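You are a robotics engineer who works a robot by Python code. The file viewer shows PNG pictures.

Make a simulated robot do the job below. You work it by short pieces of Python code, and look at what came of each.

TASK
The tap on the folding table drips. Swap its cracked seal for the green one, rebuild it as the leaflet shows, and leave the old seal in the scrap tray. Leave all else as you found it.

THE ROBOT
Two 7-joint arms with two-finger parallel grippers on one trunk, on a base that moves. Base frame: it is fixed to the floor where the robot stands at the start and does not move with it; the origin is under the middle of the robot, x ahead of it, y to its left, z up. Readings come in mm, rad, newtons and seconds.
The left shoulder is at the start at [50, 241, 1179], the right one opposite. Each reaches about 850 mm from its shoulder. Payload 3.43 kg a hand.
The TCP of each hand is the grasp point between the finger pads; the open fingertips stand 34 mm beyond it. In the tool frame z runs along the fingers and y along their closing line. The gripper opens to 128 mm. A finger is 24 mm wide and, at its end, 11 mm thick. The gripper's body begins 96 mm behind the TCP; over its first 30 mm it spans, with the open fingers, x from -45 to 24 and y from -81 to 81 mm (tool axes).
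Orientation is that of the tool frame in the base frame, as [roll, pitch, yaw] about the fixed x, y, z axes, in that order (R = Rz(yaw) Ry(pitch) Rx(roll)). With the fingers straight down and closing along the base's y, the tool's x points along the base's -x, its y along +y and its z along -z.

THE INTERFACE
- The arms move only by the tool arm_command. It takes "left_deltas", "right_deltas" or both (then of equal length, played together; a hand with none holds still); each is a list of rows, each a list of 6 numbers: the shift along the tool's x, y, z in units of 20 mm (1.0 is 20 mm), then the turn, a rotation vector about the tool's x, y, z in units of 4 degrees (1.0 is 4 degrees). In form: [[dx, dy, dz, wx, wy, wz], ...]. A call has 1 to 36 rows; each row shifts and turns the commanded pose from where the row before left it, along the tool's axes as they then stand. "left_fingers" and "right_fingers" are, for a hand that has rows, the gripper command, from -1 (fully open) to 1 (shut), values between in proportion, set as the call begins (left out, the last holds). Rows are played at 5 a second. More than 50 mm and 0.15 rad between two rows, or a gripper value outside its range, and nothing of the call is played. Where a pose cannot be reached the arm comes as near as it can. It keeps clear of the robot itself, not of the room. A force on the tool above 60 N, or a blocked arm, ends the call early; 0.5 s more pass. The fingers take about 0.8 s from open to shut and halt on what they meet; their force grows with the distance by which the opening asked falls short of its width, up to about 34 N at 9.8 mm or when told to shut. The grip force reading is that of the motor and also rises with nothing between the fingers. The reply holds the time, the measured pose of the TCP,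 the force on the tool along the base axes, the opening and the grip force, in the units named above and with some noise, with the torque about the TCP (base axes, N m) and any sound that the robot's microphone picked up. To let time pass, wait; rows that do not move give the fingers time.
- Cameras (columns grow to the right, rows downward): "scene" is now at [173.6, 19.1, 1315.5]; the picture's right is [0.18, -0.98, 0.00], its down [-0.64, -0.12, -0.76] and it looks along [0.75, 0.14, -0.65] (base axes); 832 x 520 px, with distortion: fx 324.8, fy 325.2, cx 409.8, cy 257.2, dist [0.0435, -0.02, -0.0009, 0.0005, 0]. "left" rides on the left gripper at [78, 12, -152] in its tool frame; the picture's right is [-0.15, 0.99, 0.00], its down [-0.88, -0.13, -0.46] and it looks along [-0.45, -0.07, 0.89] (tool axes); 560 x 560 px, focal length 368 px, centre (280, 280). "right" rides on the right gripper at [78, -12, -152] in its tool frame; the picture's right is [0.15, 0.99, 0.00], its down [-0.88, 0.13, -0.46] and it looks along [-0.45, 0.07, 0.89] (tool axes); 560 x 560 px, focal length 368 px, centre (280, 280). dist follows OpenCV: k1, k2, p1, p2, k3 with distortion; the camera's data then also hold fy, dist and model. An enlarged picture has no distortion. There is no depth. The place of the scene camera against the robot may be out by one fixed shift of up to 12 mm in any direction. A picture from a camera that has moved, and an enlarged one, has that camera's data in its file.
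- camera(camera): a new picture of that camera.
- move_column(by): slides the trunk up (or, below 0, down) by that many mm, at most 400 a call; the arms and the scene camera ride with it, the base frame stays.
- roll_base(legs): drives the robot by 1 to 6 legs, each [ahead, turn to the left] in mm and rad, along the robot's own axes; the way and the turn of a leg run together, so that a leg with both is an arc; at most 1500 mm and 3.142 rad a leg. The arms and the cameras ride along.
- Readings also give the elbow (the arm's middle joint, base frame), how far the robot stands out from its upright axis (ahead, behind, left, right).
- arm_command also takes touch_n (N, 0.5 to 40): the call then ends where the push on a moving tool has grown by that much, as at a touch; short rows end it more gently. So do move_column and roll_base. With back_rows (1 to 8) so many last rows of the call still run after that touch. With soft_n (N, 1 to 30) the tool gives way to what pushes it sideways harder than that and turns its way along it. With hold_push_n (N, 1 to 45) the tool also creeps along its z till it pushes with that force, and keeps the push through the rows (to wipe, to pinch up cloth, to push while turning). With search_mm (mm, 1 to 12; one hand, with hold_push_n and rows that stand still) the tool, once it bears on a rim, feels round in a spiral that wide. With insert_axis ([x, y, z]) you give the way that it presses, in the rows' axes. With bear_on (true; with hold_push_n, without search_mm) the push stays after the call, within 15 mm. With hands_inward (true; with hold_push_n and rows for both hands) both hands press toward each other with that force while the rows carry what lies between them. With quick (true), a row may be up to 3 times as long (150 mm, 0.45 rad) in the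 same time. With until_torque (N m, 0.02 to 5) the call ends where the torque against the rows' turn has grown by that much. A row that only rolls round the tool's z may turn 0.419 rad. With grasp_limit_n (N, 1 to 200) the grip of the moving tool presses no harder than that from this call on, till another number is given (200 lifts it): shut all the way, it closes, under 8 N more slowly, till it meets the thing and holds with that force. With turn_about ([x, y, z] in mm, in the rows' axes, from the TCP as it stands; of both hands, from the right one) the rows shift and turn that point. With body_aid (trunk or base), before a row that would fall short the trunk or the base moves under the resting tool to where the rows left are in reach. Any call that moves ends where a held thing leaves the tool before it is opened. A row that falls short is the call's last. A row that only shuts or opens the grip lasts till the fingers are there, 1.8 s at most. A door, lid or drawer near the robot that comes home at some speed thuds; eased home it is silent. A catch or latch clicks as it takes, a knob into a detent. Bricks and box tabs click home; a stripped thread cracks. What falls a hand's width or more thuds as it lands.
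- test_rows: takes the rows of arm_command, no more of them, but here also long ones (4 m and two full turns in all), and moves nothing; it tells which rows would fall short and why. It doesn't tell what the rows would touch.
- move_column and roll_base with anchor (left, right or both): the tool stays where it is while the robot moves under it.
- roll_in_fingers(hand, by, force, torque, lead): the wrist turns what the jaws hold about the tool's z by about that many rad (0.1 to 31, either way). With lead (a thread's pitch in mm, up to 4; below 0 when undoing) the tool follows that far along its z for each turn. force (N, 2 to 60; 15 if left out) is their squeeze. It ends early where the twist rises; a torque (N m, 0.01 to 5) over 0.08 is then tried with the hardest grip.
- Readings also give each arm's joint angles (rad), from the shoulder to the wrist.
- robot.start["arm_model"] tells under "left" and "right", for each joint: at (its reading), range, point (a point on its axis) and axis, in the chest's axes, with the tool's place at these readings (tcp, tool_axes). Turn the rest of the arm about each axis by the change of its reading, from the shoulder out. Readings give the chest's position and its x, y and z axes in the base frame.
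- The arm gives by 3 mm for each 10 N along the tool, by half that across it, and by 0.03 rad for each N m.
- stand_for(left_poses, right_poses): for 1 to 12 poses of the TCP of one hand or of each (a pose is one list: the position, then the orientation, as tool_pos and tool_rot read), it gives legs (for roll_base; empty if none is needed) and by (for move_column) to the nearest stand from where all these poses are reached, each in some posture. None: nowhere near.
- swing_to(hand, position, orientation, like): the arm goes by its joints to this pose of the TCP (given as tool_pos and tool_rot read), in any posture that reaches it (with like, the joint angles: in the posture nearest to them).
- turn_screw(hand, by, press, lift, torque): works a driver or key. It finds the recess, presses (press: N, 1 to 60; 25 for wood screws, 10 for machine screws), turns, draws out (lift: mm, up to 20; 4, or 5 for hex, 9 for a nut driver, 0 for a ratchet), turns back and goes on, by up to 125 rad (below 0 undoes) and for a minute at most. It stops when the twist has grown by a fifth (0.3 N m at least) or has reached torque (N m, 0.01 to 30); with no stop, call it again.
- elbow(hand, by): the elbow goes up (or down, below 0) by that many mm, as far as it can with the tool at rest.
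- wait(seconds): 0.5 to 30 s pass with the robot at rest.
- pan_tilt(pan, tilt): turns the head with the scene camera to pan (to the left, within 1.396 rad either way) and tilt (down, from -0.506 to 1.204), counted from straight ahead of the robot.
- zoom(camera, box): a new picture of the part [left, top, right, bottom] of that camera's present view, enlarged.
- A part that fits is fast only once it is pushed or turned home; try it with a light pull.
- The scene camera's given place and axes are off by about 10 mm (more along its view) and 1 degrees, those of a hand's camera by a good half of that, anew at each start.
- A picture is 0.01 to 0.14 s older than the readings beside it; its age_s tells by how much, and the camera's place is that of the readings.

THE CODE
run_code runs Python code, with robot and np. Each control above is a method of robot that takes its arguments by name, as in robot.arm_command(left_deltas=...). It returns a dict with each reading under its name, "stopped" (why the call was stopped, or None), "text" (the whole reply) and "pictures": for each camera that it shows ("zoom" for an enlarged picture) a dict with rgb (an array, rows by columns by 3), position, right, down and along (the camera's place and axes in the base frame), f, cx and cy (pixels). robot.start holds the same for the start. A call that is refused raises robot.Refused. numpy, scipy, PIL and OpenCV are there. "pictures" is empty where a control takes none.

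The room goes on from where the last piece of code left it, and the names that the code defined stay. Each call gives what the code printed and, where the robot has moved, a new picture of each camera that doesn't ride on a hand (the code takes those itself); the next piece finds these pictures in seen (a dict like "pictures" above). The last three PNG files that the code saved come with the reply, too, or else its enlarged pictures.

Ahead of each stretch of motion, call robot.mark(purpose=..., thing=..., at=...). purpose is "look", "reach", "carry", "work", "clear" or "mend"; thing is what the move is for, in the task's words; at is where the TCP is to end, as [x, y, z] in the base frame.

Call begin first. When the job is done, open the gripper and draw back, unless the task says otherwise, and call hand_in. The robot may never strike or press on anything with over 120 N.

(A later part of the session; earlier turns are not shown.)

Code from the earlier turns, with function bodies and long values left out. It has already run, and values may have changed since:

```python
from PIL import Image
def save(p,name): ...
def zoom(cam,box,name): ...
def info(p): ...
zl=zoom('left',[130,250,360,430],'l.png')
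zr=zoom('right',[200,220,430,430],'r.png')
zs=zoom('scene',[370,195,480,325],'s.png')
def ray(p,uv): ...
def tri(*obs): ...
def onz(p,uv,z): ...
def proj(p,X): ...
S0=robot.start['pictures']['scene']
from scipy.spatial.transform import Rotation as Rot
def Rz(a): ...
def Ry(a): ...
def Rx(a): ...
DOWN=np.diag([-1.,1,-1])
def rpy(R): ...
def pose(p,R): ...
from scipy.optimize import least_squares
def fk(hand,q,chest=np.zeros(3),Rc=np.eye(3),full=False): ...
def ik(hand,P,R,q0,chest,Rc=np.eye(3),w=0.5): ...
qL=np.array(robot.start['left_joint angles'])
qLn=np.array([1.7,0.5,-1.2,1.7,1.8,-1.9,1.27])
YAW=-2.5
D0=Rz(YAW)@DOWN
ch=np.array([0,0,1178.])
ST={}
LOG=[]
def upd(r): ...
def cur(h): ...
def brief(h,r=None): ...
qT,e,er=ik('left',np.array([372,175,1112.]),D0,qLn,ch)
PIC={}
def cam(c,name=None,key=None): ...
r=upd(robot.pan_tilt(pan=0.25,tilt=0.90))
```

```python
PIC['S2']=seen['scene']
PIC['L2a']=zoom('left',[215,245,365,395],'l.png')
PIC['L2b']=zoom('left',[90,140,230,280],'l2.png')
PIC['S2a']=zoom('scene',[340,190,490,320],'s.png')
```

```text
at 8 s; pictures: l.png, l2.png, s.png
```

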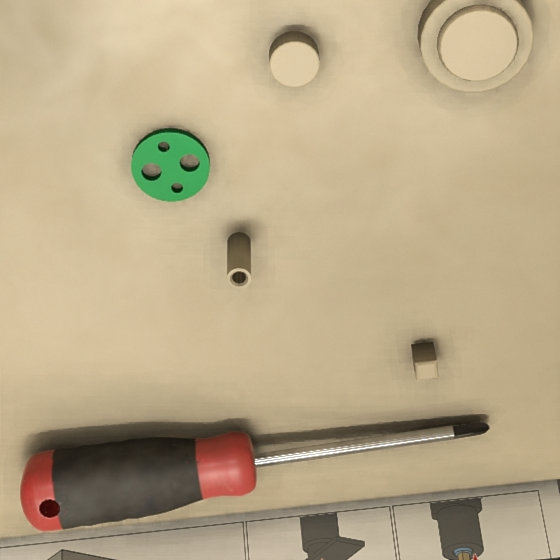

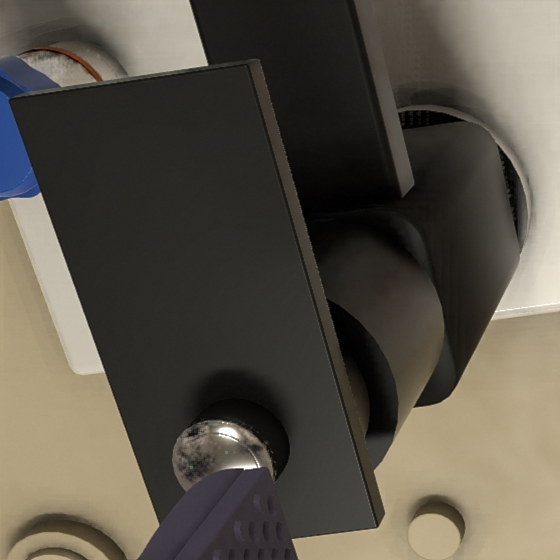

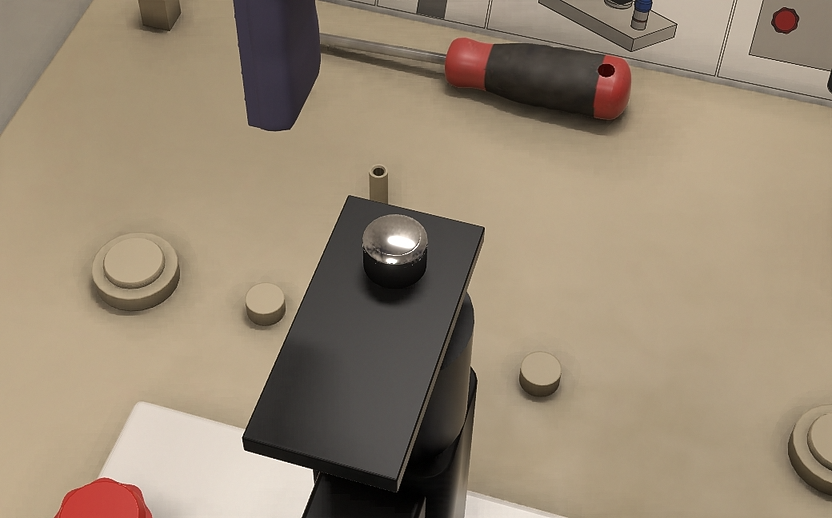

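```python
def camR(p): return np.c_[p['right'],p['down'],p['along']]
def rel(h,p):
    P,R=cur(h); return R.T@(p['position']-P), R.T@camR(p)
for i in range(3):
    p=cam('left'); t,Rm=rel('left',p); print(cur('left')[0],ST['left_tool_rot'],ST['left_joint angles'],p['position'],p['along'],t.round(2),Rm[:,2].round(4),Rm[:,0].round(4))
    if i<2: upd(robot.wait(seconds=0.5))
print(info(PIC['S2']),info(seen['scene']))
print(LOG[-1])
```

```text
[ 614.3  171.8 1113.1] [3.142, -0.002, 3.088] [1.778, 0.754, -1.246, 1.979, 1.915, -1.93, 1.267] [ 539.2  187.3 1264.7] [ 0.4479 -0.0887 -0.8897] [  76.13   11.39 -151.45] [-0.4538 -0.0642  0.8888] [-0.1447  0.9895 -0.0024]
[ 614.3  171.8 1113.1] [3.142, -0.002, 3.088] [1.778, 0.752, -1.246, 1.979, 1.915, -1.93, 1.267] [ 539.2  187.3 1264.7] [ 0.4479 -0.0887 -0.8897] [  76.13   11.39 -151.45] [-0.4538 -0.0642  0.8888] [-0.1447  0.9895 -0.0024]
[ 614.3  171.8 1113.1] [3.142, -0.002, 3.088] [1.778, 0.752, -1.246, 1.979, 1.915, -1.93, 1.267] [ 539.2  187.3 1264.7] [ 0.4479 -0.0888 -0.8897] [  76.13   11.39 -151.45] [-0.4538 -0.0643  0.8888] [-0.1448  0.9895 -0.0024]
{'position': array([ 402. ,   21.3, 1298.4]), 'right': array([ 0.2412, -0.9705,  0.    ]), 'down': array([-0.761 , -0.1891, -0.6206]), 'along': array([ 0.6023,  0.1497, -0.7841]), 'f': 324.8, 'cx': 409.8, 'cy': 257.2, 'fy': 325.2, 'dist': array([ 0.0435, -0.02  , -0.0009,  0.0005,  0.    ]), 'model': 'radial', 'age_s': 0.093} {'position': array([ 402. ,   21.3, 1298.4]), 'right': array([ 0.2412, -0.9705,  0.    ]), 'down': array([-0.761 , -0.1891, -0.6206]), 'along': array([ 0.6023,  0.1497, -0.7841]), 'f': 324.8, 'cx': 409.8, 'cy': 257.2, 'fy': 325.2, 'dist': array([ 0.0435, -0.02  , -0.0009,  0.0005,  0.    ]), 'model': 'radial', 'age_s': 0.093}
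{'stopped': None, 'text': 'clock: 9.1\nleft_tool_pos: [614.3, 171.8, 1113.1]\nleft_tool_rot: [3.142, -0.002, 3.088]\nleft_contact_force: [-0.2, 0.9, 0.0]\nleft_mean force: [0.11, -0.19, -0.08]\nleft_ft_torque: [-0.01, 0.03, 0.0]\nleft_gripper_width: 127.9\nleft_gripper_force: 0.0\nleft_joint angles: [1.778, 0.752, -1.246, 1.979, 1.915, -1.93, 1.267]\nleft_elbow: [528.9, 438.5, 1237.4]\nright_tool_pos: [664.2, -124.6, 1114.8]\nright_tool_rot: [3.141, -0.001, 3.133]\nright_contact_force: [0.3, 0.6, 0.4]\nright_mean force: [0.62, -0.12, -0.08]\nright_ft_torque: [-0.01, -0.03, -0.02]\nright_gripper_width: 127.9\nright_gripper_force: 0.2\nright_joint angles: [1.74, 0.525, -1.236, 1.726, -1.346, 1.957, -1.871]\nright_elbow: [563.1, -382.4, 1237.5]\ntrunk travel left (down, up): [-352.0, 49.0]\nrobot x, y, heading: [242.9, -4.8, -0.002]\nstands out: [468.0, 280.0, 506.0, 447.0]\nchest position: [242.8, -1.0, 1180.3]\nchest axes: [[1.0, -0.0063, 0.0], [0.0063, 1.0, 0.0], [0.0, 0.0, 1.0]]\nhead pan, tilt: [0.25, 0.901]', 'clock': 9.1, 'left_tool_pos': [614.3, 171.8, 1113.1], 'left_tool_rot': [3.142, -0.002, 3.088], 'left_contact_force': [-0.2, 0.9, 0.0], 'left_mean force': [0.11, -0.19, -0.08], 'left_ft_torque': [-0.01, 0.03, 0.0], 'left_gripper_width': 127.9, 'left_gripper_force': 0.0, 'left_joint angles': [1.778, 0.752, -1.246, 1.979, 1.915, -1.93, 1.267], 'left_elbow': [528.9, 438.5, 1237.4], 'right_tool_pos': [664.2, -124.6, 1114.8], 'right_tool_rot': [3.141, -0.001, 3.133], 'right_contact_force': [0.3, 0.6, 0.4], 'right_mean force': [0.62, -0.12, -0.08], 'right_ft_torque': [-0.01, -0.03, -0.02], 'right_gripper_width': 127.9, 'right_gripper_force': 0.2, 'right_joint angles': [1.74, 0.525, -1.236, 1.726, -1.346, 1.957, -1.871], 'right_elbow': [563.1, -382.4, 1237.5], 'trunk travel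 left (down, up)': [-352.0, 49.0], 'robot x, y, heading': [242.9, -4.8, -0.002], 'stands out': [468.0, 280.0, 506.0, 447.0], 'chest position': [242.8, -1.0, 1180.3], 'chest axes': [[1.0, -0.0063, 0.0], [0.0063, 1.0, 0.0], [0.0, 0.0, 1.0]], 'head pan, tilt': [0.25, 0.901]}
at 9 s; pictures: scene
```

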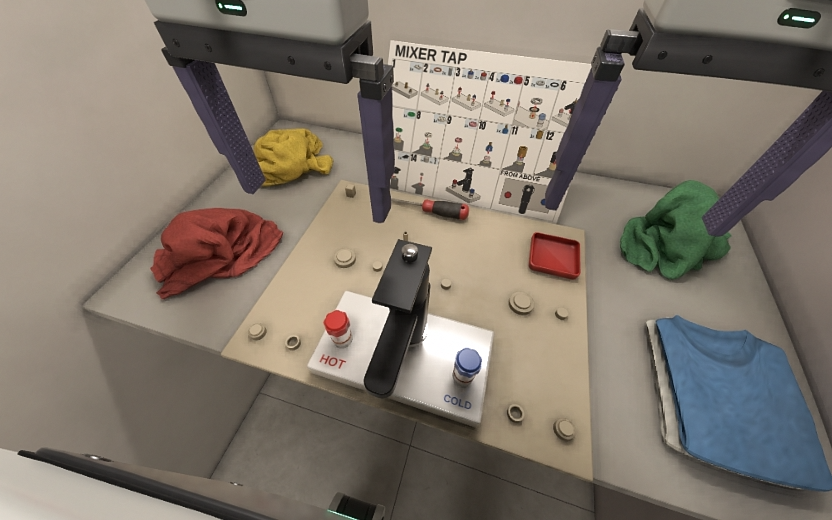

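```python
from scipy import ndimage as ndi
from PIL import ImageDraw
def projN(p,X):
    v=np.atleast_2d(np.array(X,float))-p['position']; z=v@p['along']
    x=(v@p['right'])/z; y=(v@p['down'])/z
    if 'dist' in p:
        k1,k2,p1,p2,k3=p['dist']; r2=x*x+y*y; k=1+k1*r2+k2*r2*r2+k3*r2**3
        x,y=x*k+2*p1*x*y+p2*(r2+2*x*x), y*k+p1*(r2+2*y*y)+2*p2*x*y
    return np.c_[p['cx']+p['f']*x,p['cy']+p.get('fy',p['f'])*y]
def zoomat(c,X,half=None,name=None,full=None):
    p=full if full is not None else cam(c)
    u,v=projN(p,X)[0]; H,W=p['rgb'].shape[:2]
    hx=half or (69 if c=='scene' else 46); hy=hx*H/W
    u=np.clip(u,hx,W-hx); v=np.clip(v,hy,H-hy)
    z=robot.zoom(camera=c,box=[int(u-hx),int(v-hy),int(u+hx),int(v+hy)])['pictures']['zoom']
    if name: save(z,name)
    return z
def circ(C,r,n=120,a0=0,a1=360):
    a=np.radians(np.linspace(a0,a1,n,endpoint=False)); return np.array(C,float)+r*np.c_[np.cos(a),np.sin(a),0*a]
def mosaic(ims,name,cols=4,size=280):
    rows=(len(ims)+cols-1)//cols; M=Image.new('RGB',(cols*size,rows*size))
    for i,im in enumerate(ims): M.paste(im.resize((size,size),Image.LANCZOS),((i%cols)*size,(i//cols)*size))
    M.save(name)
def crop(p,uv,half,polys=(),label=None,size=280,gain=1):
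    im=Image.fromarray(np.clip(np.asarray(p['rgb'])*gain,0,255).astype(np.uint8)); u0,v0=int(uv[0]-half),int(uv[1]-half)
    im=im.crop((u0,v0,u0+2*half,v0+2*half)).resize((size,size),Image.LANCZOS); s=size/(2*half); d=ImageDraw.Draw(im)
    for pl in polys:
        for q in pl: 
            x,y=(q[0]-u0+.5)*s,(q[1]-v0+.5)*s; d.point([(x,y)],fill=(0,255,255))
    if label: d.text((3,3),label,fill=(255,255,0))
    return im
L2=PIC['L2']=cam('left'); R2=PIC['R2']=cam('right'); S2=PIC['S2']=cam('scene')
init={'spL':((293,261),(482,259),(377,265)),'lpL':((342,256),(526,268),(345,256)),'spR':((198,273),(390,240),(446,284)),'lpR':((105,283),(291,221),(521,301)),
'spRR':((61,290),(243,211),(562,313)),'ringL':((341,108),None,(292,341)),'pedFL':((398,99),None,(256,330)),'ringR':((46,152),(322,62),(515,411)),'pedFR':(None,(263,47),(565,427)),
'hot':((270,146),None,(336,320)),'cold':(None,(411,101),(468,358)),'green':((261,289),(434,275),None),'tube':((279,319),None,(405,233))}
LM={}
for n,o in init.items():
    X,res=tri(*[(p,uv) for p,uv in zip((L2,R2,S2),o) if uv]); LM[n]=X; print(n,X,res)
print('cap',tri((PIC['L2b'],(223,458)),(PIC['S2a'],(395,238)),(zs,(416,68))))
```

```text
spL [746.6 167.1 806.5] [2.9, 2.6, 3.8]
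lpL [752.3 233.5 805.8] [2.5, 2.1, 4.0]
spR [737.3  34.3 806.4] [2.1, 2.2, 2.8]
lpR [729.1 -98.4 808.4] [4.1, 3.2, 3.7]
spRR [ 724.4 -163.   809.1] [1.9, 2.3, 1.3]
ringL [567.9 252.3 813.3] [1.5, 1.5]
pedFL [570.8 314.5 815.9] [2.0, 2.0]
ringR [549.6 -94.1 808.5] [2.5, 2.4, 1.6]
pedFR [ 546.9 -159.2  805.1] [0.1, 0.1]
hot [582.3 169.9 893.7] [1.0, 1.0]
cold [576.7 -13.1 883.6] [0.4, 0.4]
green [782.6 111.5 800.9] [1.0, 1.0]
tube [811.8 132.  838.1] [1.1, 1.1]
cap (array([ 620. ,   76. , 1028.1]), [0.2, 0.6, 0.5])
at 9 s; pictures: none, as the robot has not moved
```

```python
def gray(p,s=1.0):
    return ndi.gaussian_filter(np.asarray(p['rgb'],float),(s,s,0))
def fitcirc(p,C,r,search=6,a0=0,a1=360,fixr=False,it=3,n=120,s=1.2):
    G=gray(p,s); C=np.array(C,float)
    for k in range(it):
        X=circ(C,r,n,a0,a1); U=projN(p,X); N=projN(p,C+(X-C)*1.02)-U
        T=np.gradient(U,axis=0); Nn=np.c_[T[:,1],-T[:,0]]; Nn/=np.linalg.norm(Nn,axis=1)[:,None]; Nn*=np.sign((Nn*N).sum(1))[:,None]
        sr=max(2,search/(k+1)); ts=np.arange(-sr-1,sr+1.01,.25)
        Q=U[:,None,:]+ts[None,:,None]*Nn[:,None,:]
        V=np.stack([ndi.map_coordinates(G[...,c],[Q[...,1]-.5,Q[...,0]-.5],order=1,mode='nearest') for c in range(3)],-1)
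        g=np.linalg.norm(V[:,8:]-V[:,:-8],axis=2); tt=ts[4:-4]
        j=g.argmax(1); w=np.minimum(g.max(1)/15,1); E=U+tt[j][:,None]*Nn
        def f(x):
            UU=projN(p,circ([x[0],x[1],C[2]],r if fixr else x[2],n,a0,a1)); return np.r_[w*((UU-E)*Nn).sum(1),1e-3*(x[2]-r)]
        sol=least_squares(f,[C[0],C[1],r],loss='soft_l1',f_scale=.5); C[:2]=sol.x[:2]; r=r if fixr else sol.x[2]
    return C,r,float(np.median(np.abs(sol.fun)))
def coarse(p,C,r,rng=4,rs=(.85,.92,1,1.08,1.15)):
    G=gray(p,2.0); gy=np.gradient(G,axis=0); gx=np.gradient(G,axis=1); best=None
    for k in rs:
        U0=projN(p,circ(C,r*k,60)); T=np.roll(U0,-1,0)-np.roll(U0,1,0); Nn=np.c_[T[:,1],-T[:,0]]; Nn/=np.linalg.norm(Nn,axis=1)[:,None]
        sc=np.ptp(U0[:,0])/(2*r*k); d=np.arange(-rng*sc,rng*sc+1,1.5)
        DU,DV=np.meshgrid(d,d); uu=np.clip((U0[:,0]+DU[...,None]).astype(int),0,G.shape[1]-1); vv=np.clip((U0[:,1]+DV[...,None]).astype(int),0,G.shape[0]-1)
        m=np.sqrt(np.linalg.norm(gx[vv,uu]*Nn[:,0,None]+gy[vv,uu]*Nn[:,1,None],axis=-1)).mean(-1)
        i=np.unravel_index(m.argmax(),m.shape)
        if best is None or m[i]>best[0]: best=(m[i],DU[i],DV[i],r*k)
    uv=projN(p,C)[0]+best[1:3]; o,dd=ray(p,uv); return o+dd*(C[2]-o[2])/dd[2],best[3]
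RAD={'spL':9.3,'lpL':15,'spR':9.3,'lpR':15,'spRR':9.3,'ringL':11.5,'pedFL':11,'ringR':11.5,'pedFR':11,'hot':15,'cold':15,'green':15,'tube':4.2}
TILE={}
ims=[]
for ci,(c,F,tag) in enumerate((('left',L2,'L2'),('right',R2,'R2'),('scene',S2,'S2'))):
    for n,o in init.items():
        if o[ci] is None: continue
        C=onz(F,o[ci],LM[n][2]); z=zoomat(c,C,full=F)
        C,r_=coarse(z,C,RAD[n],rng=2.5); C,r_,e=fitcirc(z,C,r_,search=3)
        TILE[tag,n]=(z,C,r_)
        ims.append(crop(z,projN(z,C)[0],110,[projN(z,circ(C,r_,40))],f'{tag} {n} r{r_:.1f} e{e:.2f}',size=220))
mosaic(ims[:18],'m1.png',6,220); mosaic(ims[18:],'m2.png',6,220)
```

```text
at 9 s; pictures: m1.png, m2.png
```

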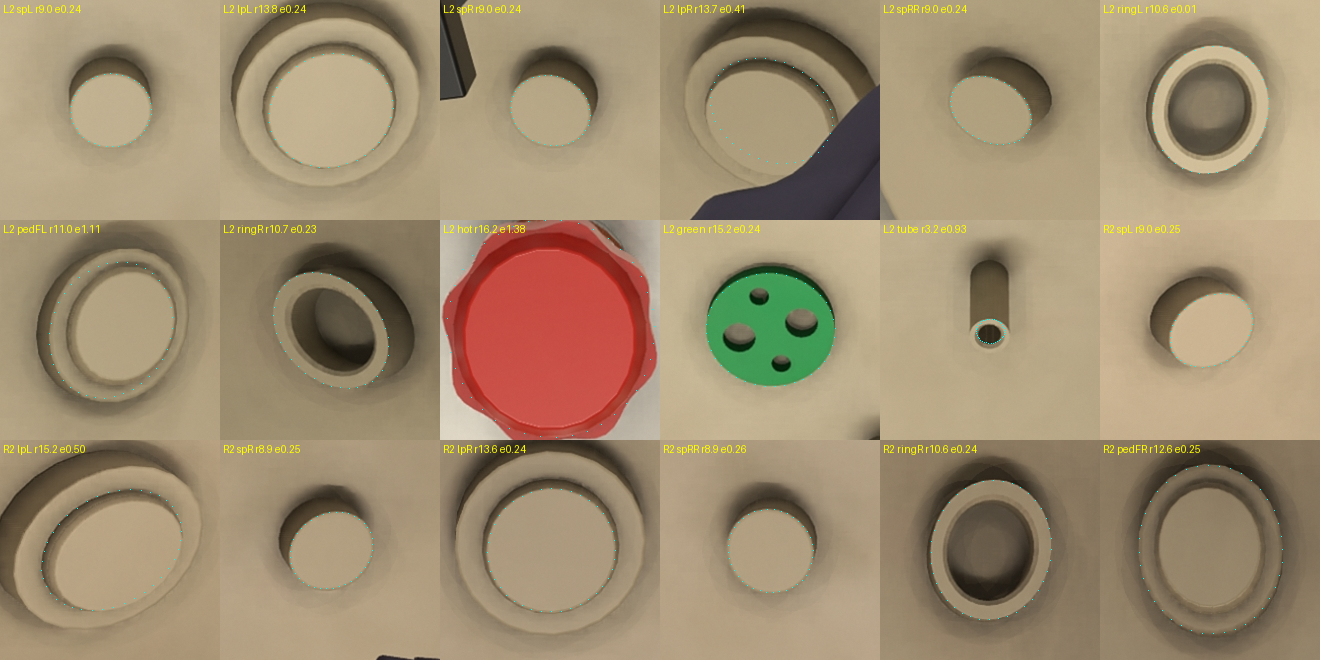

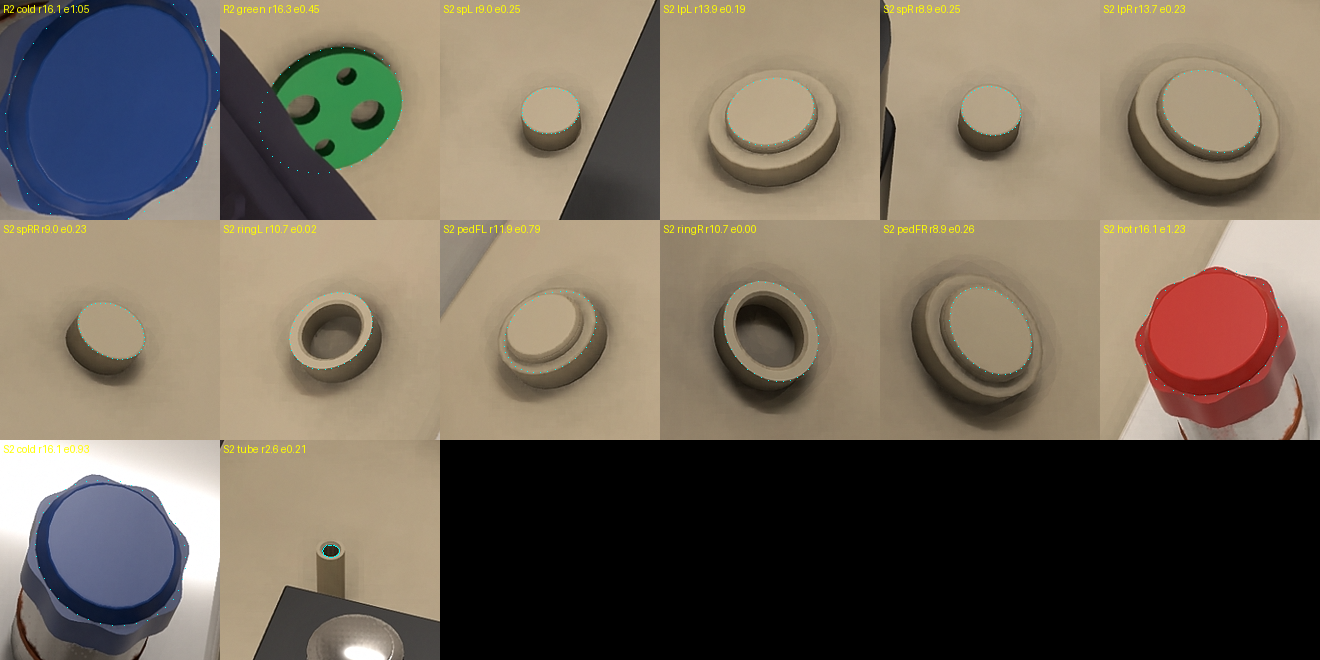

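```python
RAD={'spL':9,'lpL':13.7,'spR':9,'lpR':13.7,'spRR':9,'ringL':10.7,'pedFL':8.9,'ringR':10.7,'pedFR':8.9,'hot':12.8,'cold':12.8,'green':15.2,'tube':2.5}
OBS=[]  # (camera, tag, name, picture meta, uv)
def meta(p): return {k:v for k,v in p.items() if k!='rgb'}
ims=[]
def addobs(c,tag,n,z,C,rng=2.0,show=True,rs=(.97,1,1.03)):
    C,r_=coarse(z,C,RAD[n],rng=rng,rs=rs); C,r_,e=fitcirc(z,C,r_,search=2)
    uv=projN(z,C)[0]; OBS.append((c,tag,n,meta(z),uv))
    h=int(max(25,np.ptp(projN(z,circ(C,r_))[:,0])*.9))
    if show: ims.append(crop(z,uv,h,[projN(z,circ(C,r_,40))],f'{tag} {n} r{r_:.1f} e{e:.2f}',size=160))
for (tag,n),(z,C,r_) in TILE.items():
    if (tag,n) in (('R2','green'),('L2','lpR')): continue
    addobs({'L':'left','R':'right','S':'scene'}[tag[0]],tag,n,z,C)
old={('left','L0'):(zl,dict(green=(209,421),hot=(208,257),spL=(274,378),lpL=(370,378),ringL=(359,137),pedFL=(468,131))),
('right','R0'):(zr,dict(green=(449,459),cold=(361,251),spR=(356,402),lpR=(160,375),spRR=(61,351),ringR=(209,118),pedFR=(96,99))),
('scene','S0'):(zs,dict(hot=(190,344),cold=(596,417),spL=(280,252),lpL=(173,232),spR=(502,288),lpR=(739,324),ringL=(36,460))),
('left','L1'):(PIC['L1z'],dict(hot=(327,286),cold=(60,314),spL=(346,373),lpL=(423,368),ringL=(424,187),lpR=(54,407)))}
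for (c,tag),(z,d) in old.items():
    for n,uv in d.items(): addobs(c,tag,n,z,onz(z,uv,LM[n][2]))
mosaic(ims,'m1.png',9,160)
```

```text
at 9 s; pictures: m1.png
```

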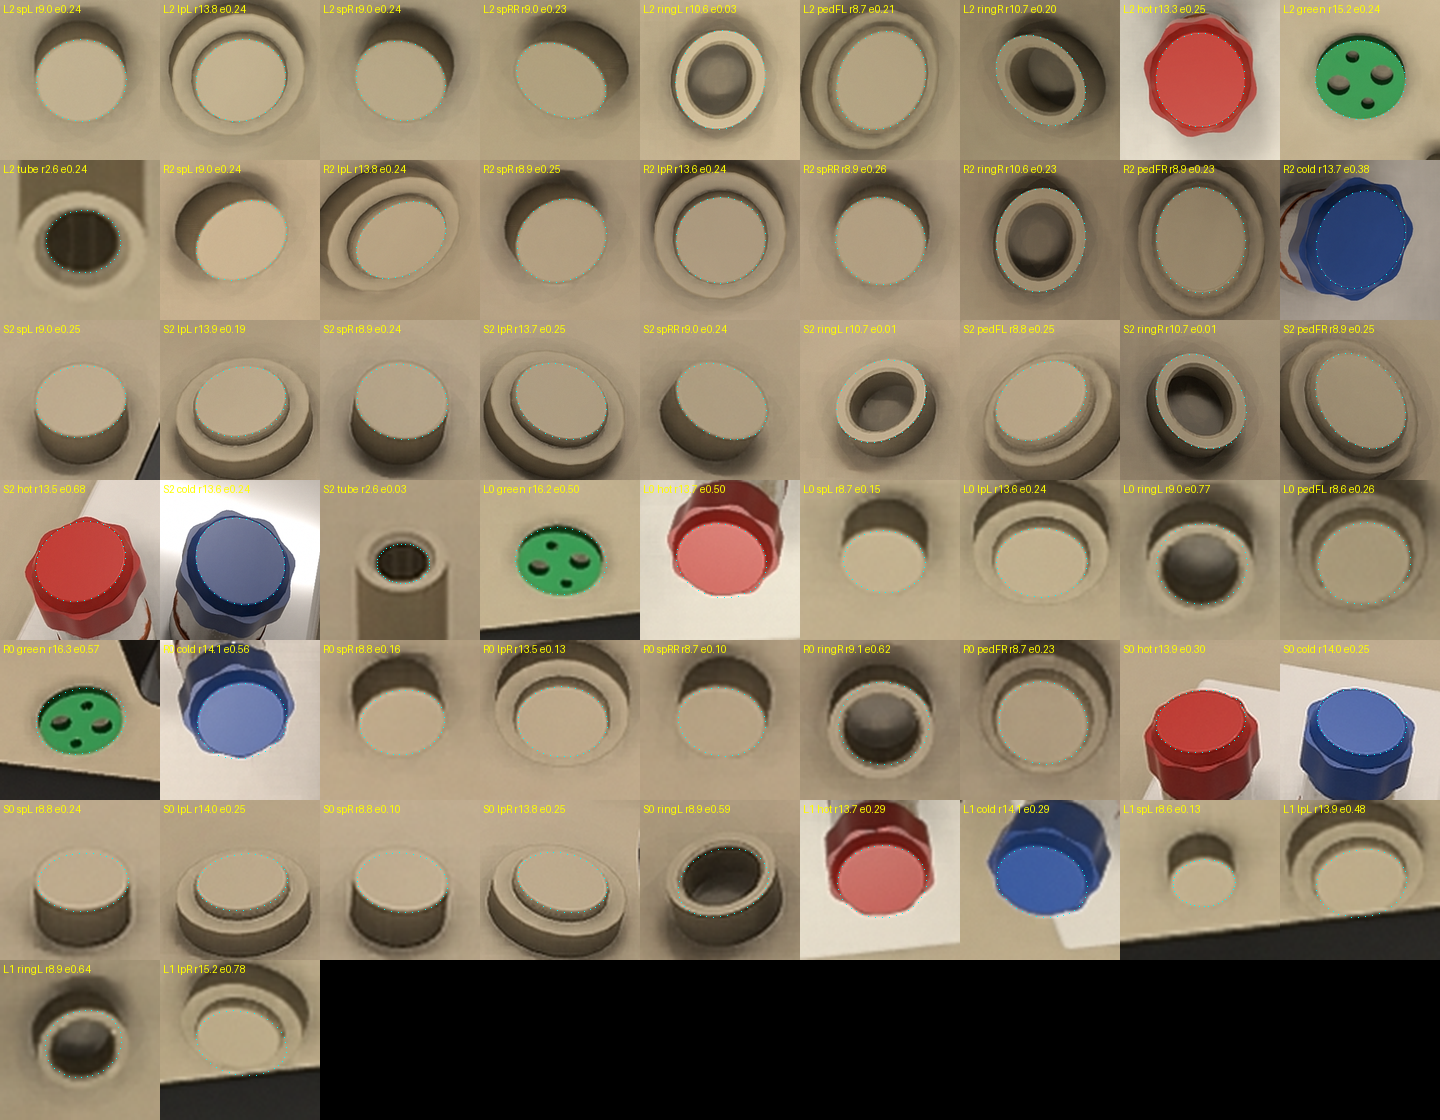

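```python
BAD={('L0','green'),('R0','green'),('L1','lpR'),('L1','lpL'),('L1','ringL'),('L0','ringL'),('R0','ringR'),('S0','ringL')}
CORR={c:np.zeros(6) for c in('left','right','scene')}
def fix(c,p,x=None,e=None):
    x=CORR[c] if x is None else x
    if e is not None: x=x+e
    R=camR(p); U,_,Vt=np.linalg.svd(R); R=U@Vt
    R2_=R@Rot.from_rotvec(x[3:]).as_matrix(); q=dict(p)
    q['position']=p['position']+R@x[:3]; q['right'],q['down'],q['along']=R2_.T
    return q
PAIRZ=[('spL','spR'),('spL','spRR'),('lpL','lpR'),('ringL','ringR'),('pedFL','pedFR'),('hot','cold')]
def bundle(extra=None,sp=0.3,sr=0.0005,verbose=True):
    obs=[o for o in OBS if (o[1],o[2]) not in BAD]
    names=sorted({o[2] for o in obs}); tags=sorted({o[1] for o in obs}); cs=['left','right','scene']
    x0=np.r_[np.concatenate([CORR[c] for c in cs]),np.concatenate([LM[n] for n in names]),np.zeros(6*len(tags))]
    def un(x):
        return {c:x[6*i:6*i+6] for i,c in enumerate(cs)},{n:x[18+3*i:21+3*i] for i,n in enumerate(names)},{t:x[18+3*len(names)+6*i:][:6] for i,t in enumerate(tags)}
    def f(x):
        C,L,E=un(x); r=[]
        for c,t,n,m,uv in obs: r.append((projN(fix(c,m,C[c],E[t]),L[n])[0]-uv)/0.5)
        for c in cs:
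            k=2 if c=='scene' else 1
            r.append(C[c]/np.r_[[4*k]*3,[.007*k]*3])
        for t in tags: r.append(E[t]/np.r_[[sp]*3,[sr]*3])
        r.append([(L[a][2]-L[b][2])/.1 for a,b in PAIRZ])
        if extra: r.append(extra(C,L))
        return np.concatenate(r)
    s=least_squares(f,x0,loss='soft_l1',x_scale='jac'); C,L,E=un(s.x)
    sd=np.sqrt(np.diag(np.linalg.inv(s.jac.T@s.jac))); Cs,Ls,_=un(sd)
    CORR.update({c:C[c].copy() for c in cs}); LM.update({n:L[n].copy() for n in names})
    res=s.fun[:2*len(obs)].reshape(-1,2)*.5
    if verbose:
        for c in cs: print(c,C[c][:3].round(2),np.degrees(C[c][3:]).round(3),'sd',Cs[c][:3].round(2),np.degrees(Cs[c][3:]).round(3))
        for n in names: print(n,L[n].round(2),Ls[n].round(2))
        for t in tags: print(t,E[t][:3].round(2),(E[t][3:]*1000).round(2),'rms px',np.sqrt((res[[o[1]==t for o in obs]]**2).mean()).round(2))
    return E
E=bundle()
```

```text
code18:29: RuntimeWarning: invalid value encountered in sqrt
  sd=np.sqrt(np.diag(np.linalg.inv(s.jac.T@s.jac))); Cs,Ls,_=un(sd)
left [ 1.18 -2.72 -1.69] [ 0.211  0.236 -0.233] sd [3.07 2.66 2.92] [0.129 0.076 0.096]
right [-3.98 -0.52 -5.4 ] [ 0.484 -0.005 -0.483] sd [3.25 2.57 2.85] [0.13  0.08  0.098]
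scene [ 0.2   0.48 -0.2 ] [-0.568  0.159 -0.009] sd [3.23 2.67 2.77] [0.131 0.087 0.086]
cold [570.43 -17.5  884.18] [2.5  3.18 2.68]
green [779.66 114.1  797.19] [nan nan nan]
hot [581.23 171.37 884.19] [2.51 3.19 2.68]
lpL [749.52 236.56 801.97] [2.61 3.27 2.85]
lpR [ 730.16 -101.69  801.97] [2.57 3.24 2.85]
pedFL [569.66 320.74 802.96] [2.54 3.25 2.68]
pedFR [ 541.82 -164.73  802.96] [2.51 3.22 2.68]
ringL [565.87 255.12 799.26] [2.52 3.22 2.69]
ringR [545.48 -99.06 799.25] [2.5  3.2  2.69]
spL [745.57 168.88 797.92] [2.59 3.25 2.83]
spR [737.76  33.6  797.93] [2.57 3.23 2.83]
spRR [ 726.16 -169.43  797.93] [2.58 3.26 2.83]
tube [823.46 132.47 814.23] [2.67 3.27 2.95]
L0 [ 0.16 -0.1  -0.02] [ 0.13  0.28 -0.01] rms px 0.14
L1 [ 0.09  1.23 -0.11] [-1.13  0.14 -0.08] rms px 0.21
L2 [-0.32 -0.28  0.12] [ 0.49 -0.52  0.07] rms px 0.08
R0 [-0.1  -0.11  0.09] [ 0.2  -0.15 -0.03] rms px 0.16
R2 [ 0.08  0.1  -0.11] [-0.16  0.15 -0.  ] rms px 0.11
S0 [-0.06  0.19  0.05] [-0.15 -0.08  0.01] rms px 0.16
S2 [ 0.06 -0.19 -0.05] [ 0.14  0.08 -0.01] rms px 0.1
at 9 s; pictures: none, as the robot has not moved
```

```python
PIC['Lf1']=zoom('left',[95,245,187,337],'l.png')
PIC['Lf2']=zoom('left',[372,212,464,304],'l2.png')
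P,R=cur('left')
for k in('Lf1','Lf2'):
    z=fix('left',PIC[k]); s=-1 if k=='Lf1' else 1
    print(k,[ (x,projN(z,P+R@np.array([x,s*63.95,34]))[0].round(0)) for x in(-12,0,12)])
PIC['Sf']=zoom('scene',[350,150,440,240],'s.png')
```

```text
Lf1 [(-12, array([444., 271.])), (0, array([408., 158.])), (12, array([370.,  38.]))]
Lf2 [(-12, array([127., 297.])), (0, array([126., 174.])), (12, array([126.,  45.]))]
at 9 s; pictures: l.png, l2.png, s.png
```

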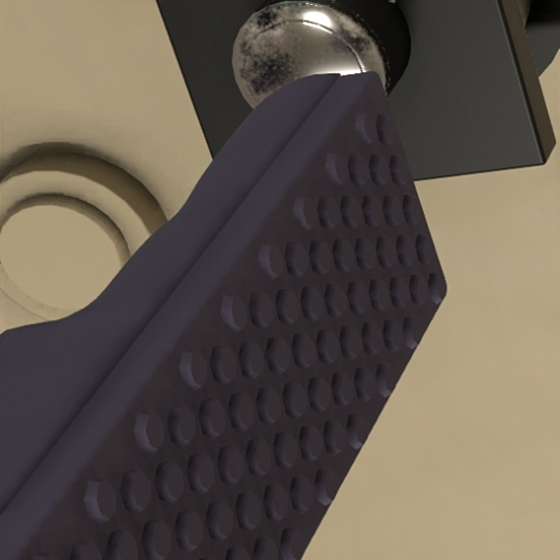

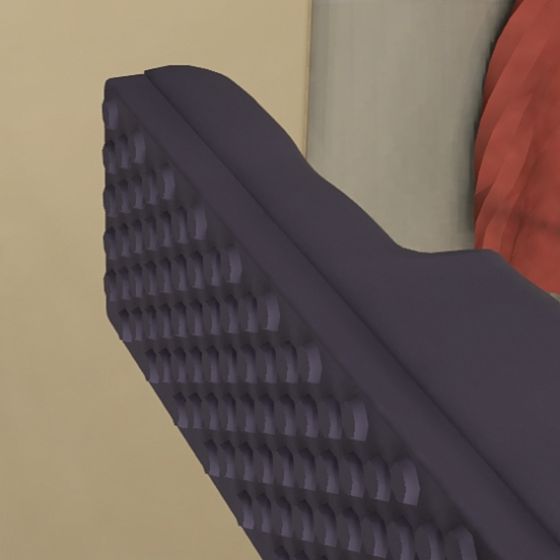

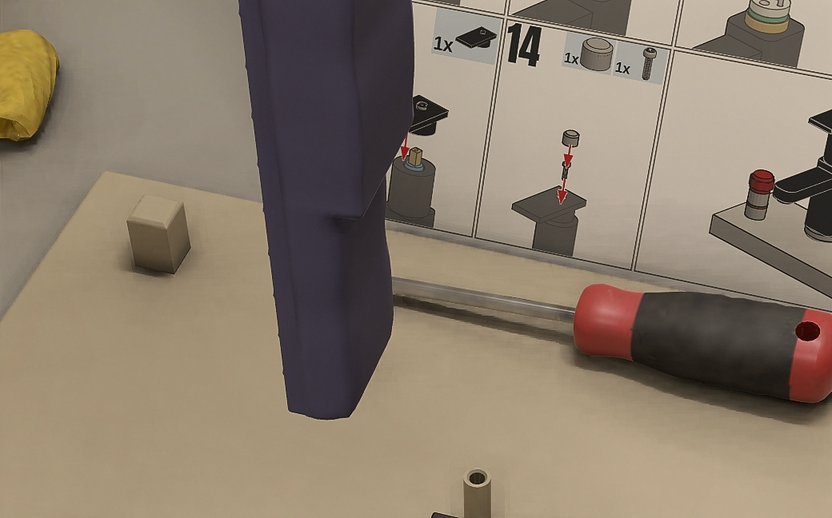

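```python
PIC['Rf1']=zoom('right',[96,212,188,304],'l.png')
PIC['Rf2']=zoom('right',[373,245,465,337],'l2.png')
for i,l in enumerate(LOG): print(i,l['clock'],l['left_tool_pos'],l['left_tool_rot'],l['right_tool_pos'],l['right_tool_rot'])
for t in('L0','L1','L2','R0','R2'):
    m=[o[3] for o in OBS if o[1]==t][0]; l=LOG[{'0':0,'1':1,'2':-1}[t[1]]]; h='left' if t[0]=='L' else 'right'
    P=np.array(l[h+'_tool_pos']); R=Rot.from_euler('xyz',l[h+'_tool_rot']).as_matrix()
    print(t,(R.T@(m['position']-P)).round(2),(R.T@m['along']).round(4),(R.T@m['right']).round(4))
```

```text
0 0.0 [399.3, 279.8, 1124.6] [3.141, -0.001, -3.14] [424.0, -121.7, 1114.1] [-3.139, 0.0, 3.141]
1 4.8 [372.3, 175.9, 1111.4] [3.141, 0.0, 3.098] [424.1, -121.7, 1114.0] [-3.139, 0.0, 3.141]
2 6.9 [614.0, 171.7, 1112.9] [3.142, -0.002, 3.088] [663.9, -124.5, 1114.7] [3.141, -0.001, 3.133]
3 8.1 [614.3, 171.8, 1113.1] [3.142, -0.002, 3.088] [664.2, -124.6, 1114.8] [3.141, -0.001, 3.133]
4 8.6 [614.3, 171.8, 1113.1] [3.142, -0.002, 3.088] [664.2, -124.6, 1114.8] [3.141, -0.001, 3.133]
5 9.1 [614.3, 171.8, 1113.1] [3.142, -0.002, 3.088] [664.2, -124.6, 1114.8] [3.141, -0.001, 3.133]
L0 [  76.93   11.61 -152.32] [-0.4537 -0.0686  0.8885] [-0.147   0.9892  0.0013]
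L1 [  77.64   10.72 -152.89] [-0.451  -0.067   0.8901] [-0.1499  0.9888 -0.0014]
L2 [  76.13   11.39 -151.45] [-0.4538 -0.0643  0.8888] [-0.1448  0.9895 -0.0024]
R0 [  78.79  -10.84 -153.27] [-0.4515  0.0683  0.8897] [ 0.1471  0.9891 -0.0012]
R2 [  77.26  -10.77 -151.63] [-0.4501  0.066   0.8906] [0.1484 0.989  0.0017]
at 9 s; pictures: l.png, l2.png
```

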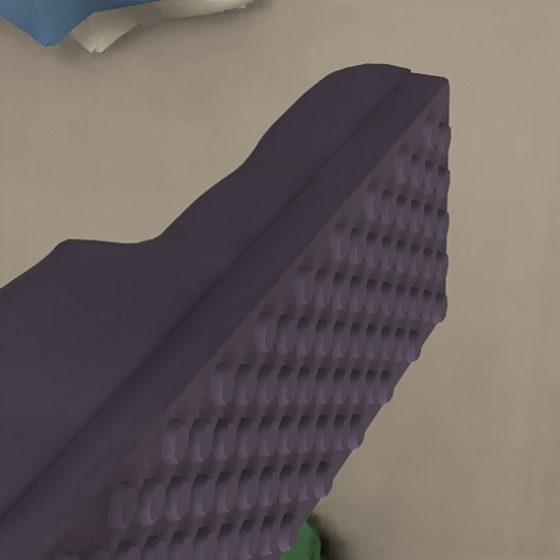

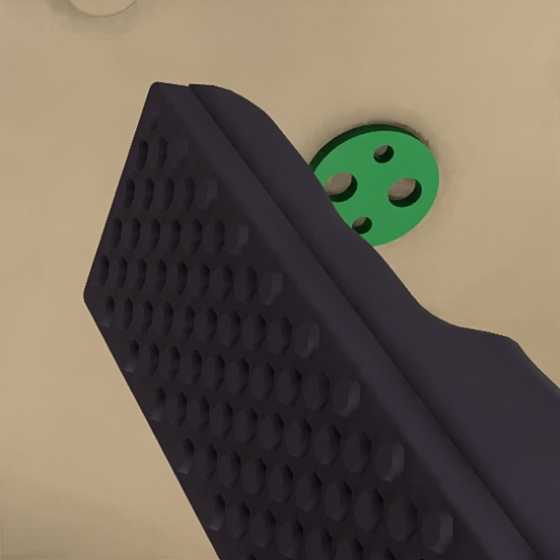

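```python
def orth(R):
    U,_,Vt=np.linalg.svd(R); return U@Vt
def nrm(p,uv): return np.array([(uv[0]-p['cx'])/p['f'],(uv[1]-p['cy'])/p['f']])
def logpose(l,h): return np.array(l[h+'_tool_pos'],float),Rot.from_euler('xyz',l[h+'_tool_rot']).as_matrix()
STOP={'L0':logpose(LOG[0],'left'),'L1':logpose(LOG[1],'left'),'L2':logpose(LOG[5],'left'),'R0':logpose(LOG[0],'right'),'R2':logpose(LOG[5],'right')}
def nomR(s):
    a=np.array([-0.452,-0.0667*s,0.8895]); r=np.array([-0.1468*s,0.9892,0]); return orth(np.c_[r,np.cross(a,r),a])
NOM={'left':(np.array([77.5,11.5,-152.]),nomR(1)),'right':(np.array([77.5,-11.5,-152.]),nomR(-1))}
FOBS=[('left',PIC['Lf1'],(377,70),1,-1,127.9),('left',PIC['Lf1'],(449,291),-1,-1,127.9),('left',PIC['Lf2'],(105,79),1,1,127.9),('left',PIC['Lf2'],(107,316),-1,1,127.9),
('right',PIC['Rf1'],(449,77),1,-1,127.9),('right',PIC['Rf1'],(446,318),-1,-1,127.9),('right',PIC['Rf2'],(153,81),1,1,127.9),('right',PIC['Rf2'],(82,296),-1,1,127.9)]
PAR={'Mleft':np.zeros(6),'Mright':np.zeros(6),'Gleft':np.zeros(6),'Gright':np.zeros(6),'scene':CORR['scene'].copy(),'pad':np.array([11.5,0.3,34.])}
def comp(T,x): return T[0]+T[1]@x[:3], T[1]@Rot.from_rotvec(x[3:]).as_matrix()
def mul(A,B): return A[0]+A[1]@B[0],A[1]@B[1]
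def inv(A): return -A[1].T@A[0],A[1].T
def dif(A,B):
    D=mul(inv(A),B); return np.r_[D[0],Rot.from_matrix(D[1]).as_rotvec()]
def given(m): return np.array(m['position'],float),orth(camR(m))
XT={}
def bundle2(verbose=True,extra=None):
    obs=[o for o in OBS if (o[1],o[2]) not in BAD]
    cnt={}
    for o in obs: cnt[o[2]]=cnt.get(o[2],0)+1
    obs=[o for o in obs if cnt[o[2]]>1]
    names=sorted({o[2] for o in obs}); tags=sorted({o[1] for o in obs})
    tc={o[1]:o[0] for o in obs}; tg={o[1]:given(o[3]) for o in obs}
    var=dict(PAR); var.update({'l_'+n:LM[n] for n in names}); var.update({'t_'+t:PAR.get('t_'+t,np.zeros(6)) for t in tags})
    keys=[k for k in var if not(k.startswith('t_') and k[2:] not in tags)]; off=np.cumsum([0]+[len(var[k]) for k in keys]); x0=np.concatenate([var[k] for k in keys])
    ti=np.array([tags.index(o[1]) for o in obs]); ni=np.array([names.index(o[2]) for o in obs]); UV=np.array([nrm(o[3],o[4]) for o in obs]); W=np.array([o[3]['f']/.35 for o in obs])
    def un(x): return {k:x[off[i]:off[i+1]] for i,k in enumerate(keys)}
    def f(x):
        v=un(x); r=[]; Ps=[];Rs=[]
        M={h:comp(NOM[h],v['M'+h]) for h in NOM}; G={h:comp(NOM[h],v['G'+h]) for h in NOM}
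        for t in tags:
            if tc[t]=='scene':
                C=comp(tg[t],v['scene']+v['t_'+t]); r.append(v['t_'+t]/np.r_[[.6]*3,[.001]*3])
            else:
                X=comp(STOP[t],v['t_'+t]); C=mul(X,M[tc[t]])
                r.append(v['t_'+t]/np.r_[[.6]*3,[.0015]*3]); r.append(dif(tg[t],mul(X,G[tc[t]]))/np.r_[[.6]*3,[.0015]*3])
            Ps.append(C[0]);Rs.append(C[1])
        L=np.array([v['l_'+n] for n in names]); c=np.einsum('nij,ni->nj',np.array(Rs)[ti],L[ni]-np.array(Ps)[ti])
        r.insert(0,((c[:,:2]/c[:,2:]-UV)*W[:,None]).ravel())
        fr=[]
        for h,p,uv,sx,sy,w in FOBS:
            c=M[h][1].T@(np.array([sx*v['pad'][0],sy*(w/2+v['pad'][1]),v['pad'][2]])-M[h][0]); fr.append((c[:2]/c[2]-nrm(p,uv))*p['f']/1.5)
        r.insert(1,np.concatenate(fr))
        for h in NOM: r.append(v['M'+h]/np.r_[[4]*3,[.008]*3]); r.append(v['G'+h]/np.r_[[2]*3,[.004]*3])
        r.append(v['scene']/np.r_[[8]*3,[.015]*3]); r.append((v['pad']-[11.5,.3,34])/[1,.4,.5])
        r.append([(v['l_'+a][2]-v['l_'+b][2])/.1 for a,b in PAIRZ if a in names and b in names])
        if extra: r.append(extra(v))
        return np.concatenate(r)
    sc=np.concatenate([np.r_[[1]*3,[.003]*3] if len(var[k])==6 else np.ones(3) for k in keys])
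    s=least_squares(f,x0,loss='soft_l1',f_scale=1.5,x_scale=sc,max_nfev=25); v=un(s.x)
    sd=un(np.sqrt(np.abs(np.diag(np.linalg.inv(s.jac.T@s.jac)))))
    for k in keys:
        if k.startswith('l_'): LM[k[2:]]=v[k].copy()
        else: PAR[k]=v[k].copy()
    for t in tags:
        if tc[t]!='scene': XT[t]=comp(STOP[t],v['t_'+t])
    res=s.fun[:2*len(obs)].reshape(-1,2)*.35
    if verbose:
        for k in keys:
            if len(v[k])==6:
                ex=''
                if k.startswith('t_'): ex=np.sqrt((res[ti==tags.index(k[2:])]**2).mean()).round(2)
                print(k,v[k][:3].round(2),(v[k][3:]*1000).round(1),'sd',sd[k][:3].round(2),(sd[k][3:]*1000).round(1),ex)
            else: print(k,v[k].round(2),sd[k].round(2))
        print('finger res px',(s.fun[2*len(obs):][:2*len(FOBS)]*1.5).round(1))
import time; t0=time.time(); bundle2(); print(time.time()-t0)
```

```text
Mleft [ 2.4  -3.73 -0.85] [ 0.8  4.2 -1.9] sd [0.31 0.78 2.43] [2.3 1.4 1. ] 
Mright [-1.39 -2.61 -4.18] [ 6.9 -1.  -6.8] sd [0.37 0.81 2.47] [2.5 1.6 1.1] 
Gleft [ 0.39  0.17 -0.02] [-0.4  0.6  0.7] sd [0.58 0.53 0.51] [1.3 1.3 1.2] 
Gright [ 0.93 -0.31  0.1 ] [0.8 0.5 0.4] sd [0.62 0.59 0.76] [1.4 1.5 1.4] 
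scene [-0.89  1.64  0.66] [-8.3  3.9  1. ] sd [0.79 1.34 2.4 ] [2.3 1.3 1.2] 
pad [11.38 -1.45 32.56] [0.16 0.81 1.48]
l_cold [570.04 -16.62 883.66] [1.12 0.4  2.2 ]
l_hot [581.22 172.01 883.65] [1.12 0.44 2.2 ]
l_lpL [749.56 236.8  801.8 ] [1.25 0.59 2.32]
l_lpR [ 729.58 -100.94  801.79] [1.23 0.53 2.32]
l_pedFL [570.08 321.2  802.53] [1.23 0.65 2.21]
l_pedFR [ 541.4  -163.53  802.53] [1.23 0.54 2.21]
l_ringL [566.18 255.67 798.82] [1.22 0.56 2.21]
l_ringR [545.18 -97.98 798.81] [1.22 0.47 2.21]
l_spL [745.49 169.22 797.76] [1.24 0.52 2.31]
l_spR [737.43  34.13 797.77] [1.22 0.46 2.3 ]
l_spRR [ 725.46 -168.58  797.79] [1.24 0.62 2.31]
l_tube [823.16 132.72 814.18] [1.28 0.53 2.39]
t_L0 [-0.4  -0.45 -0.28] [ 1.6 -0.9  0.1] sd [0.45 0.49 0.49] [1.2 1.1 1. ] 0.07
t_L1 [-0.16 -1.08 -0.93] [ 0.2 -0.7  1.8] sd [0.43 0.52 0.57] [1.1 1.1 1.2] 0.12
t_L2 [-0.92 -0.66  0.74] [-0.9  0.  -1.6] sd [0.43 0.46 0.46] [1.1 1.1 1. ] 0.09
t_R0 [ 0.46  0.02 -0.82] [-0.4 -0.2 -0.5] sd [0.45 0.45 0.62] [1.2 1.2 1.1] 0.11
t_R2 [-0.13 -0.6  -0.53] [ 2.   0.8 -1.7] sd [0.44 0.48 0.51] [1.3 1.2 1.1] 0.11
t_S0 [-0.34  0.59  0.3 ] [-0. -0. -0.] sd [0.52 0.63 0.52] [0.8 0.8 0.8] 0.15
t_S2 [-0.05 -0.14 -0.07] [0.2 0.2 0.1] sd [0.5  0.54 0.5 ] [0.8 0.8 0.8] 0.09
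finger res px [ 0.   0.2 -0.5  0.2  0.4 -1.7  0.6  0.7  1.2  1.  -0.5 -4.2 -0.4 -0.7
  0.   1.4]
2.615499258041382
at 9 s; pictures: none, as the robot has not moved
```

```python
def setcam(p,C):
    q=dict(p); q['position']=C[0]; q['right'],q['down'],q['along']=C[1].T; return q
def Mh(h): return comp(NOM[h],PAR['M'+h])
def Gh(h): return comp(NOM[h],PAR['G'+h])
def cal(c,p,tag=None):
    if c=='scene': return setcam(p,comp(given(p),PAR['scene']+(PAR['t_'+tag] if tag else 0)))
    X=XT[tag] if tag else mul(given(p),inv(Gh(c)))
    return setcam(p,mul(X,Mh(c)))
a=cal('left',PIC['L2b'],'L2'); b=cal('scene',PIC['S2a'],'S2'); c0=cal('scene',zs,'S0')
print('cap',tri((a,(223,458)),(b,(395,238)),(c0,(416,68))))
print('plate FR',tri((a,(10,98)),(b,(398,477)),(c0,(435,194))))
print('plate FL',tri((a,(251,60)),(b,(243,438)),(c0,(329,179))))
print('plate BL',tri((a,(377,526)),(b,(349,196)),(c0,(377,61))))
print('plate BR',tri((b,(485,227)),(c0,(474,71))))
a2=cal('left',PIC['L2a'],'L2'); r2=cal('right',PIC['Rf2'],'R2'); zl_=cal('left',zl,'L0'); zr_=cal('right',zr,'R0')
print('green holes',tri((a2,(164,147)),(r2,(384,154)),(zl_,(205,413.5)),(zr_,(452.5,451.5))),tri((a2,(177,188)),(r2,(361.5,225.5)),(zl_,(212,432.5)),(zr_,(447,471))))
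PIC['R2d']=zoom('right',[335,305,427,397],'r.png')
PIC['L2d']=zoom('left',[212,300,352,440],'l.png')
PIC['S2d']=zoom('scene',[365,170,503,256],'s.png')
```

```text
cap (array([ 619.2,   75.4, 1020.7]), [1.0, 0.8, 0.2])
plate FR (array([ 554.1,   58.4, 1008.6]), [0.7, 0.8, 0.2])
plate FL (array([ 556.2,   99.7, 1008.1]), [0.9, 0.5, 0.4])
plate BL (array([ 641.9,   94.5, 1008. ]), [0.3, 0.4, 0.6])
plate BR (array([ 639.6,   53.1, 1008.8]), [0.0, 0.0])
green holes (array([772.6, 113. , 792.2]), [0.1, 0.1, 0.0, 0.2]) (array([791.3, 114.1, 792.3]), [0.1, 0.1, 0.1, 0.3])
at 9 s; pictures: r.png, l.png, s.png
```

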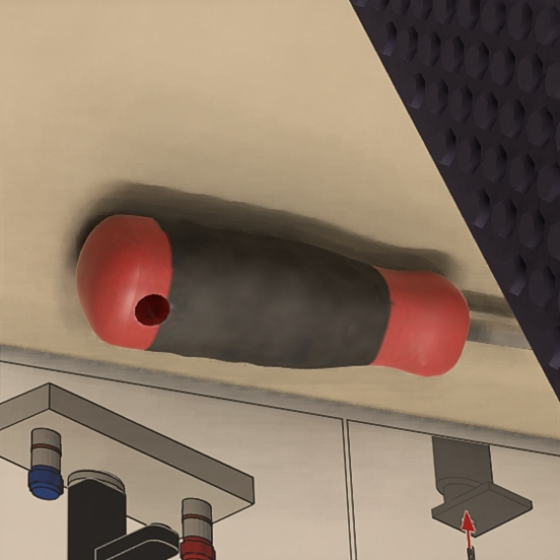

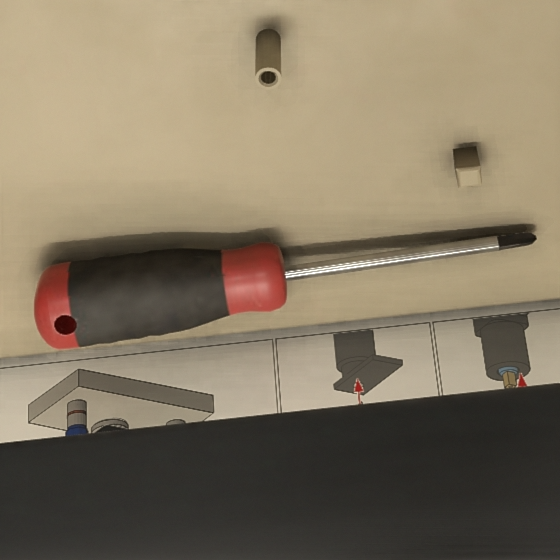

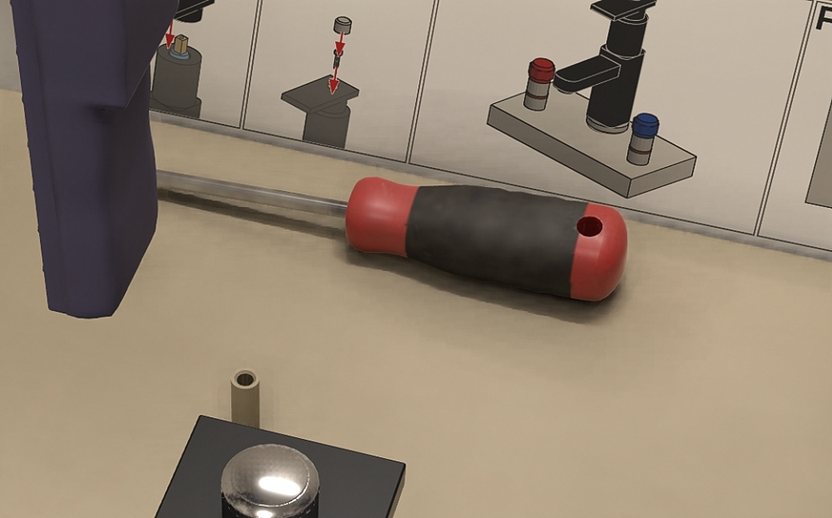

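```python
l=cal('left',PIC['L2d'],'L2'); r_=cal('right',PIC['R2d'],'R2'); s=cal('scene',PIC['S2d'],'S2')
print('hole',tri((l,(66,325)),(r_,(152,310)),(s,(589,226))))
print('shaft start',tri((l,(286,275)),(r_,(466,330)),(s,(346,209))))
print('tip',tri((l,(537,238)),(c0,(267,80))))
print('end',tri((l,(35,308)),(r_,(78,278)),(s,(627,256))))
print('peg small top',tri((l,(469,176)),(c0,(286,105))))
for nm,u1,u2 in (('fat',(150,250),(157,335)),('neck',(228,250),(233,314)),('bulb',(262,243),(268,312)),('rear',(70,262),(80,347))):
    o,d=ray(l,u1); o2,d2=ray(l,u2); ang=np.arccos(d@d2); X=onz(l,(np.array(u1)+u2)/2,803); print(nm,X,round(ang*np.linalg.norm(X-o),1))
R2c=cal('right',R2,'R2'); S2c=cal('scene',S2,'S2'); L2c=cal('left',L2,'L2')
for ur,us in (((213,262),(580,277)),((277,270),(529,266)),((267,327),(533,232)),((208,320),(580,240))): print('tray',tri((R2c,ur),(S2c,us)))
print('peg big',tri((L2c,(393,358)),(S2c,(350,187))))
print('leaflet bottom',onz(S2c,(560,222),788),onz(L2c,(366,374),788),'top L',tri((S2c,(390,41)),(cal('scene',S0,'S0'),(392,102))))
print('spout tip',tri((L2c,(142,62)),(S2c,(376,390))))
```

```text
hole (array([918. ,  32.5, 819. ]), [0.1, 0.0, 0.1])
shaft start (array([922.8, 120.2, 803.9]), [0.3, 0.5, 0.7])
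tip (array([934.7, 221.6, 791.5]), [0.2, 0.2])
end (array([921.3,  17.1, 804. ]), [1.1, 0.6, 0.8])
peg small top (array([890.7, 198. , 802.3]), [0.4, 0.4])
fat [922.3  65.8 803. ] 33.4
neck [923.1  97.3 803. ] 25.1
bulb [923.5 111.4 803. ] 27.0
rear [922.1  33.2 803. ] 33.7
tray (array([ 802.9, -201. ,  803.2]), [1.7, 1.7])
tray (array([ 800.7, -110.7,  808.3]), [3.1, 3.1])
tray (array([ 894.1, -114.7,  807.3]), [0.5, 0.5])
tray (array([ 894.1, -203.6,  807.6]), [1.1, 1.1])
peg big (array([932.6, 291.7, 808.9]), [0.9, 0.9])
leaflet bottom [ 956.2 -175.7  788. ] [974.8 250.6 788. ] top L (array([1132. ,  243.3, 1036.3]), [1.4, 1.4])
spout tip (array([494.3,  84.4, 919. ]), [2.1, 2.1])
at 9 s; pictures: none, as the robot has not moved
```

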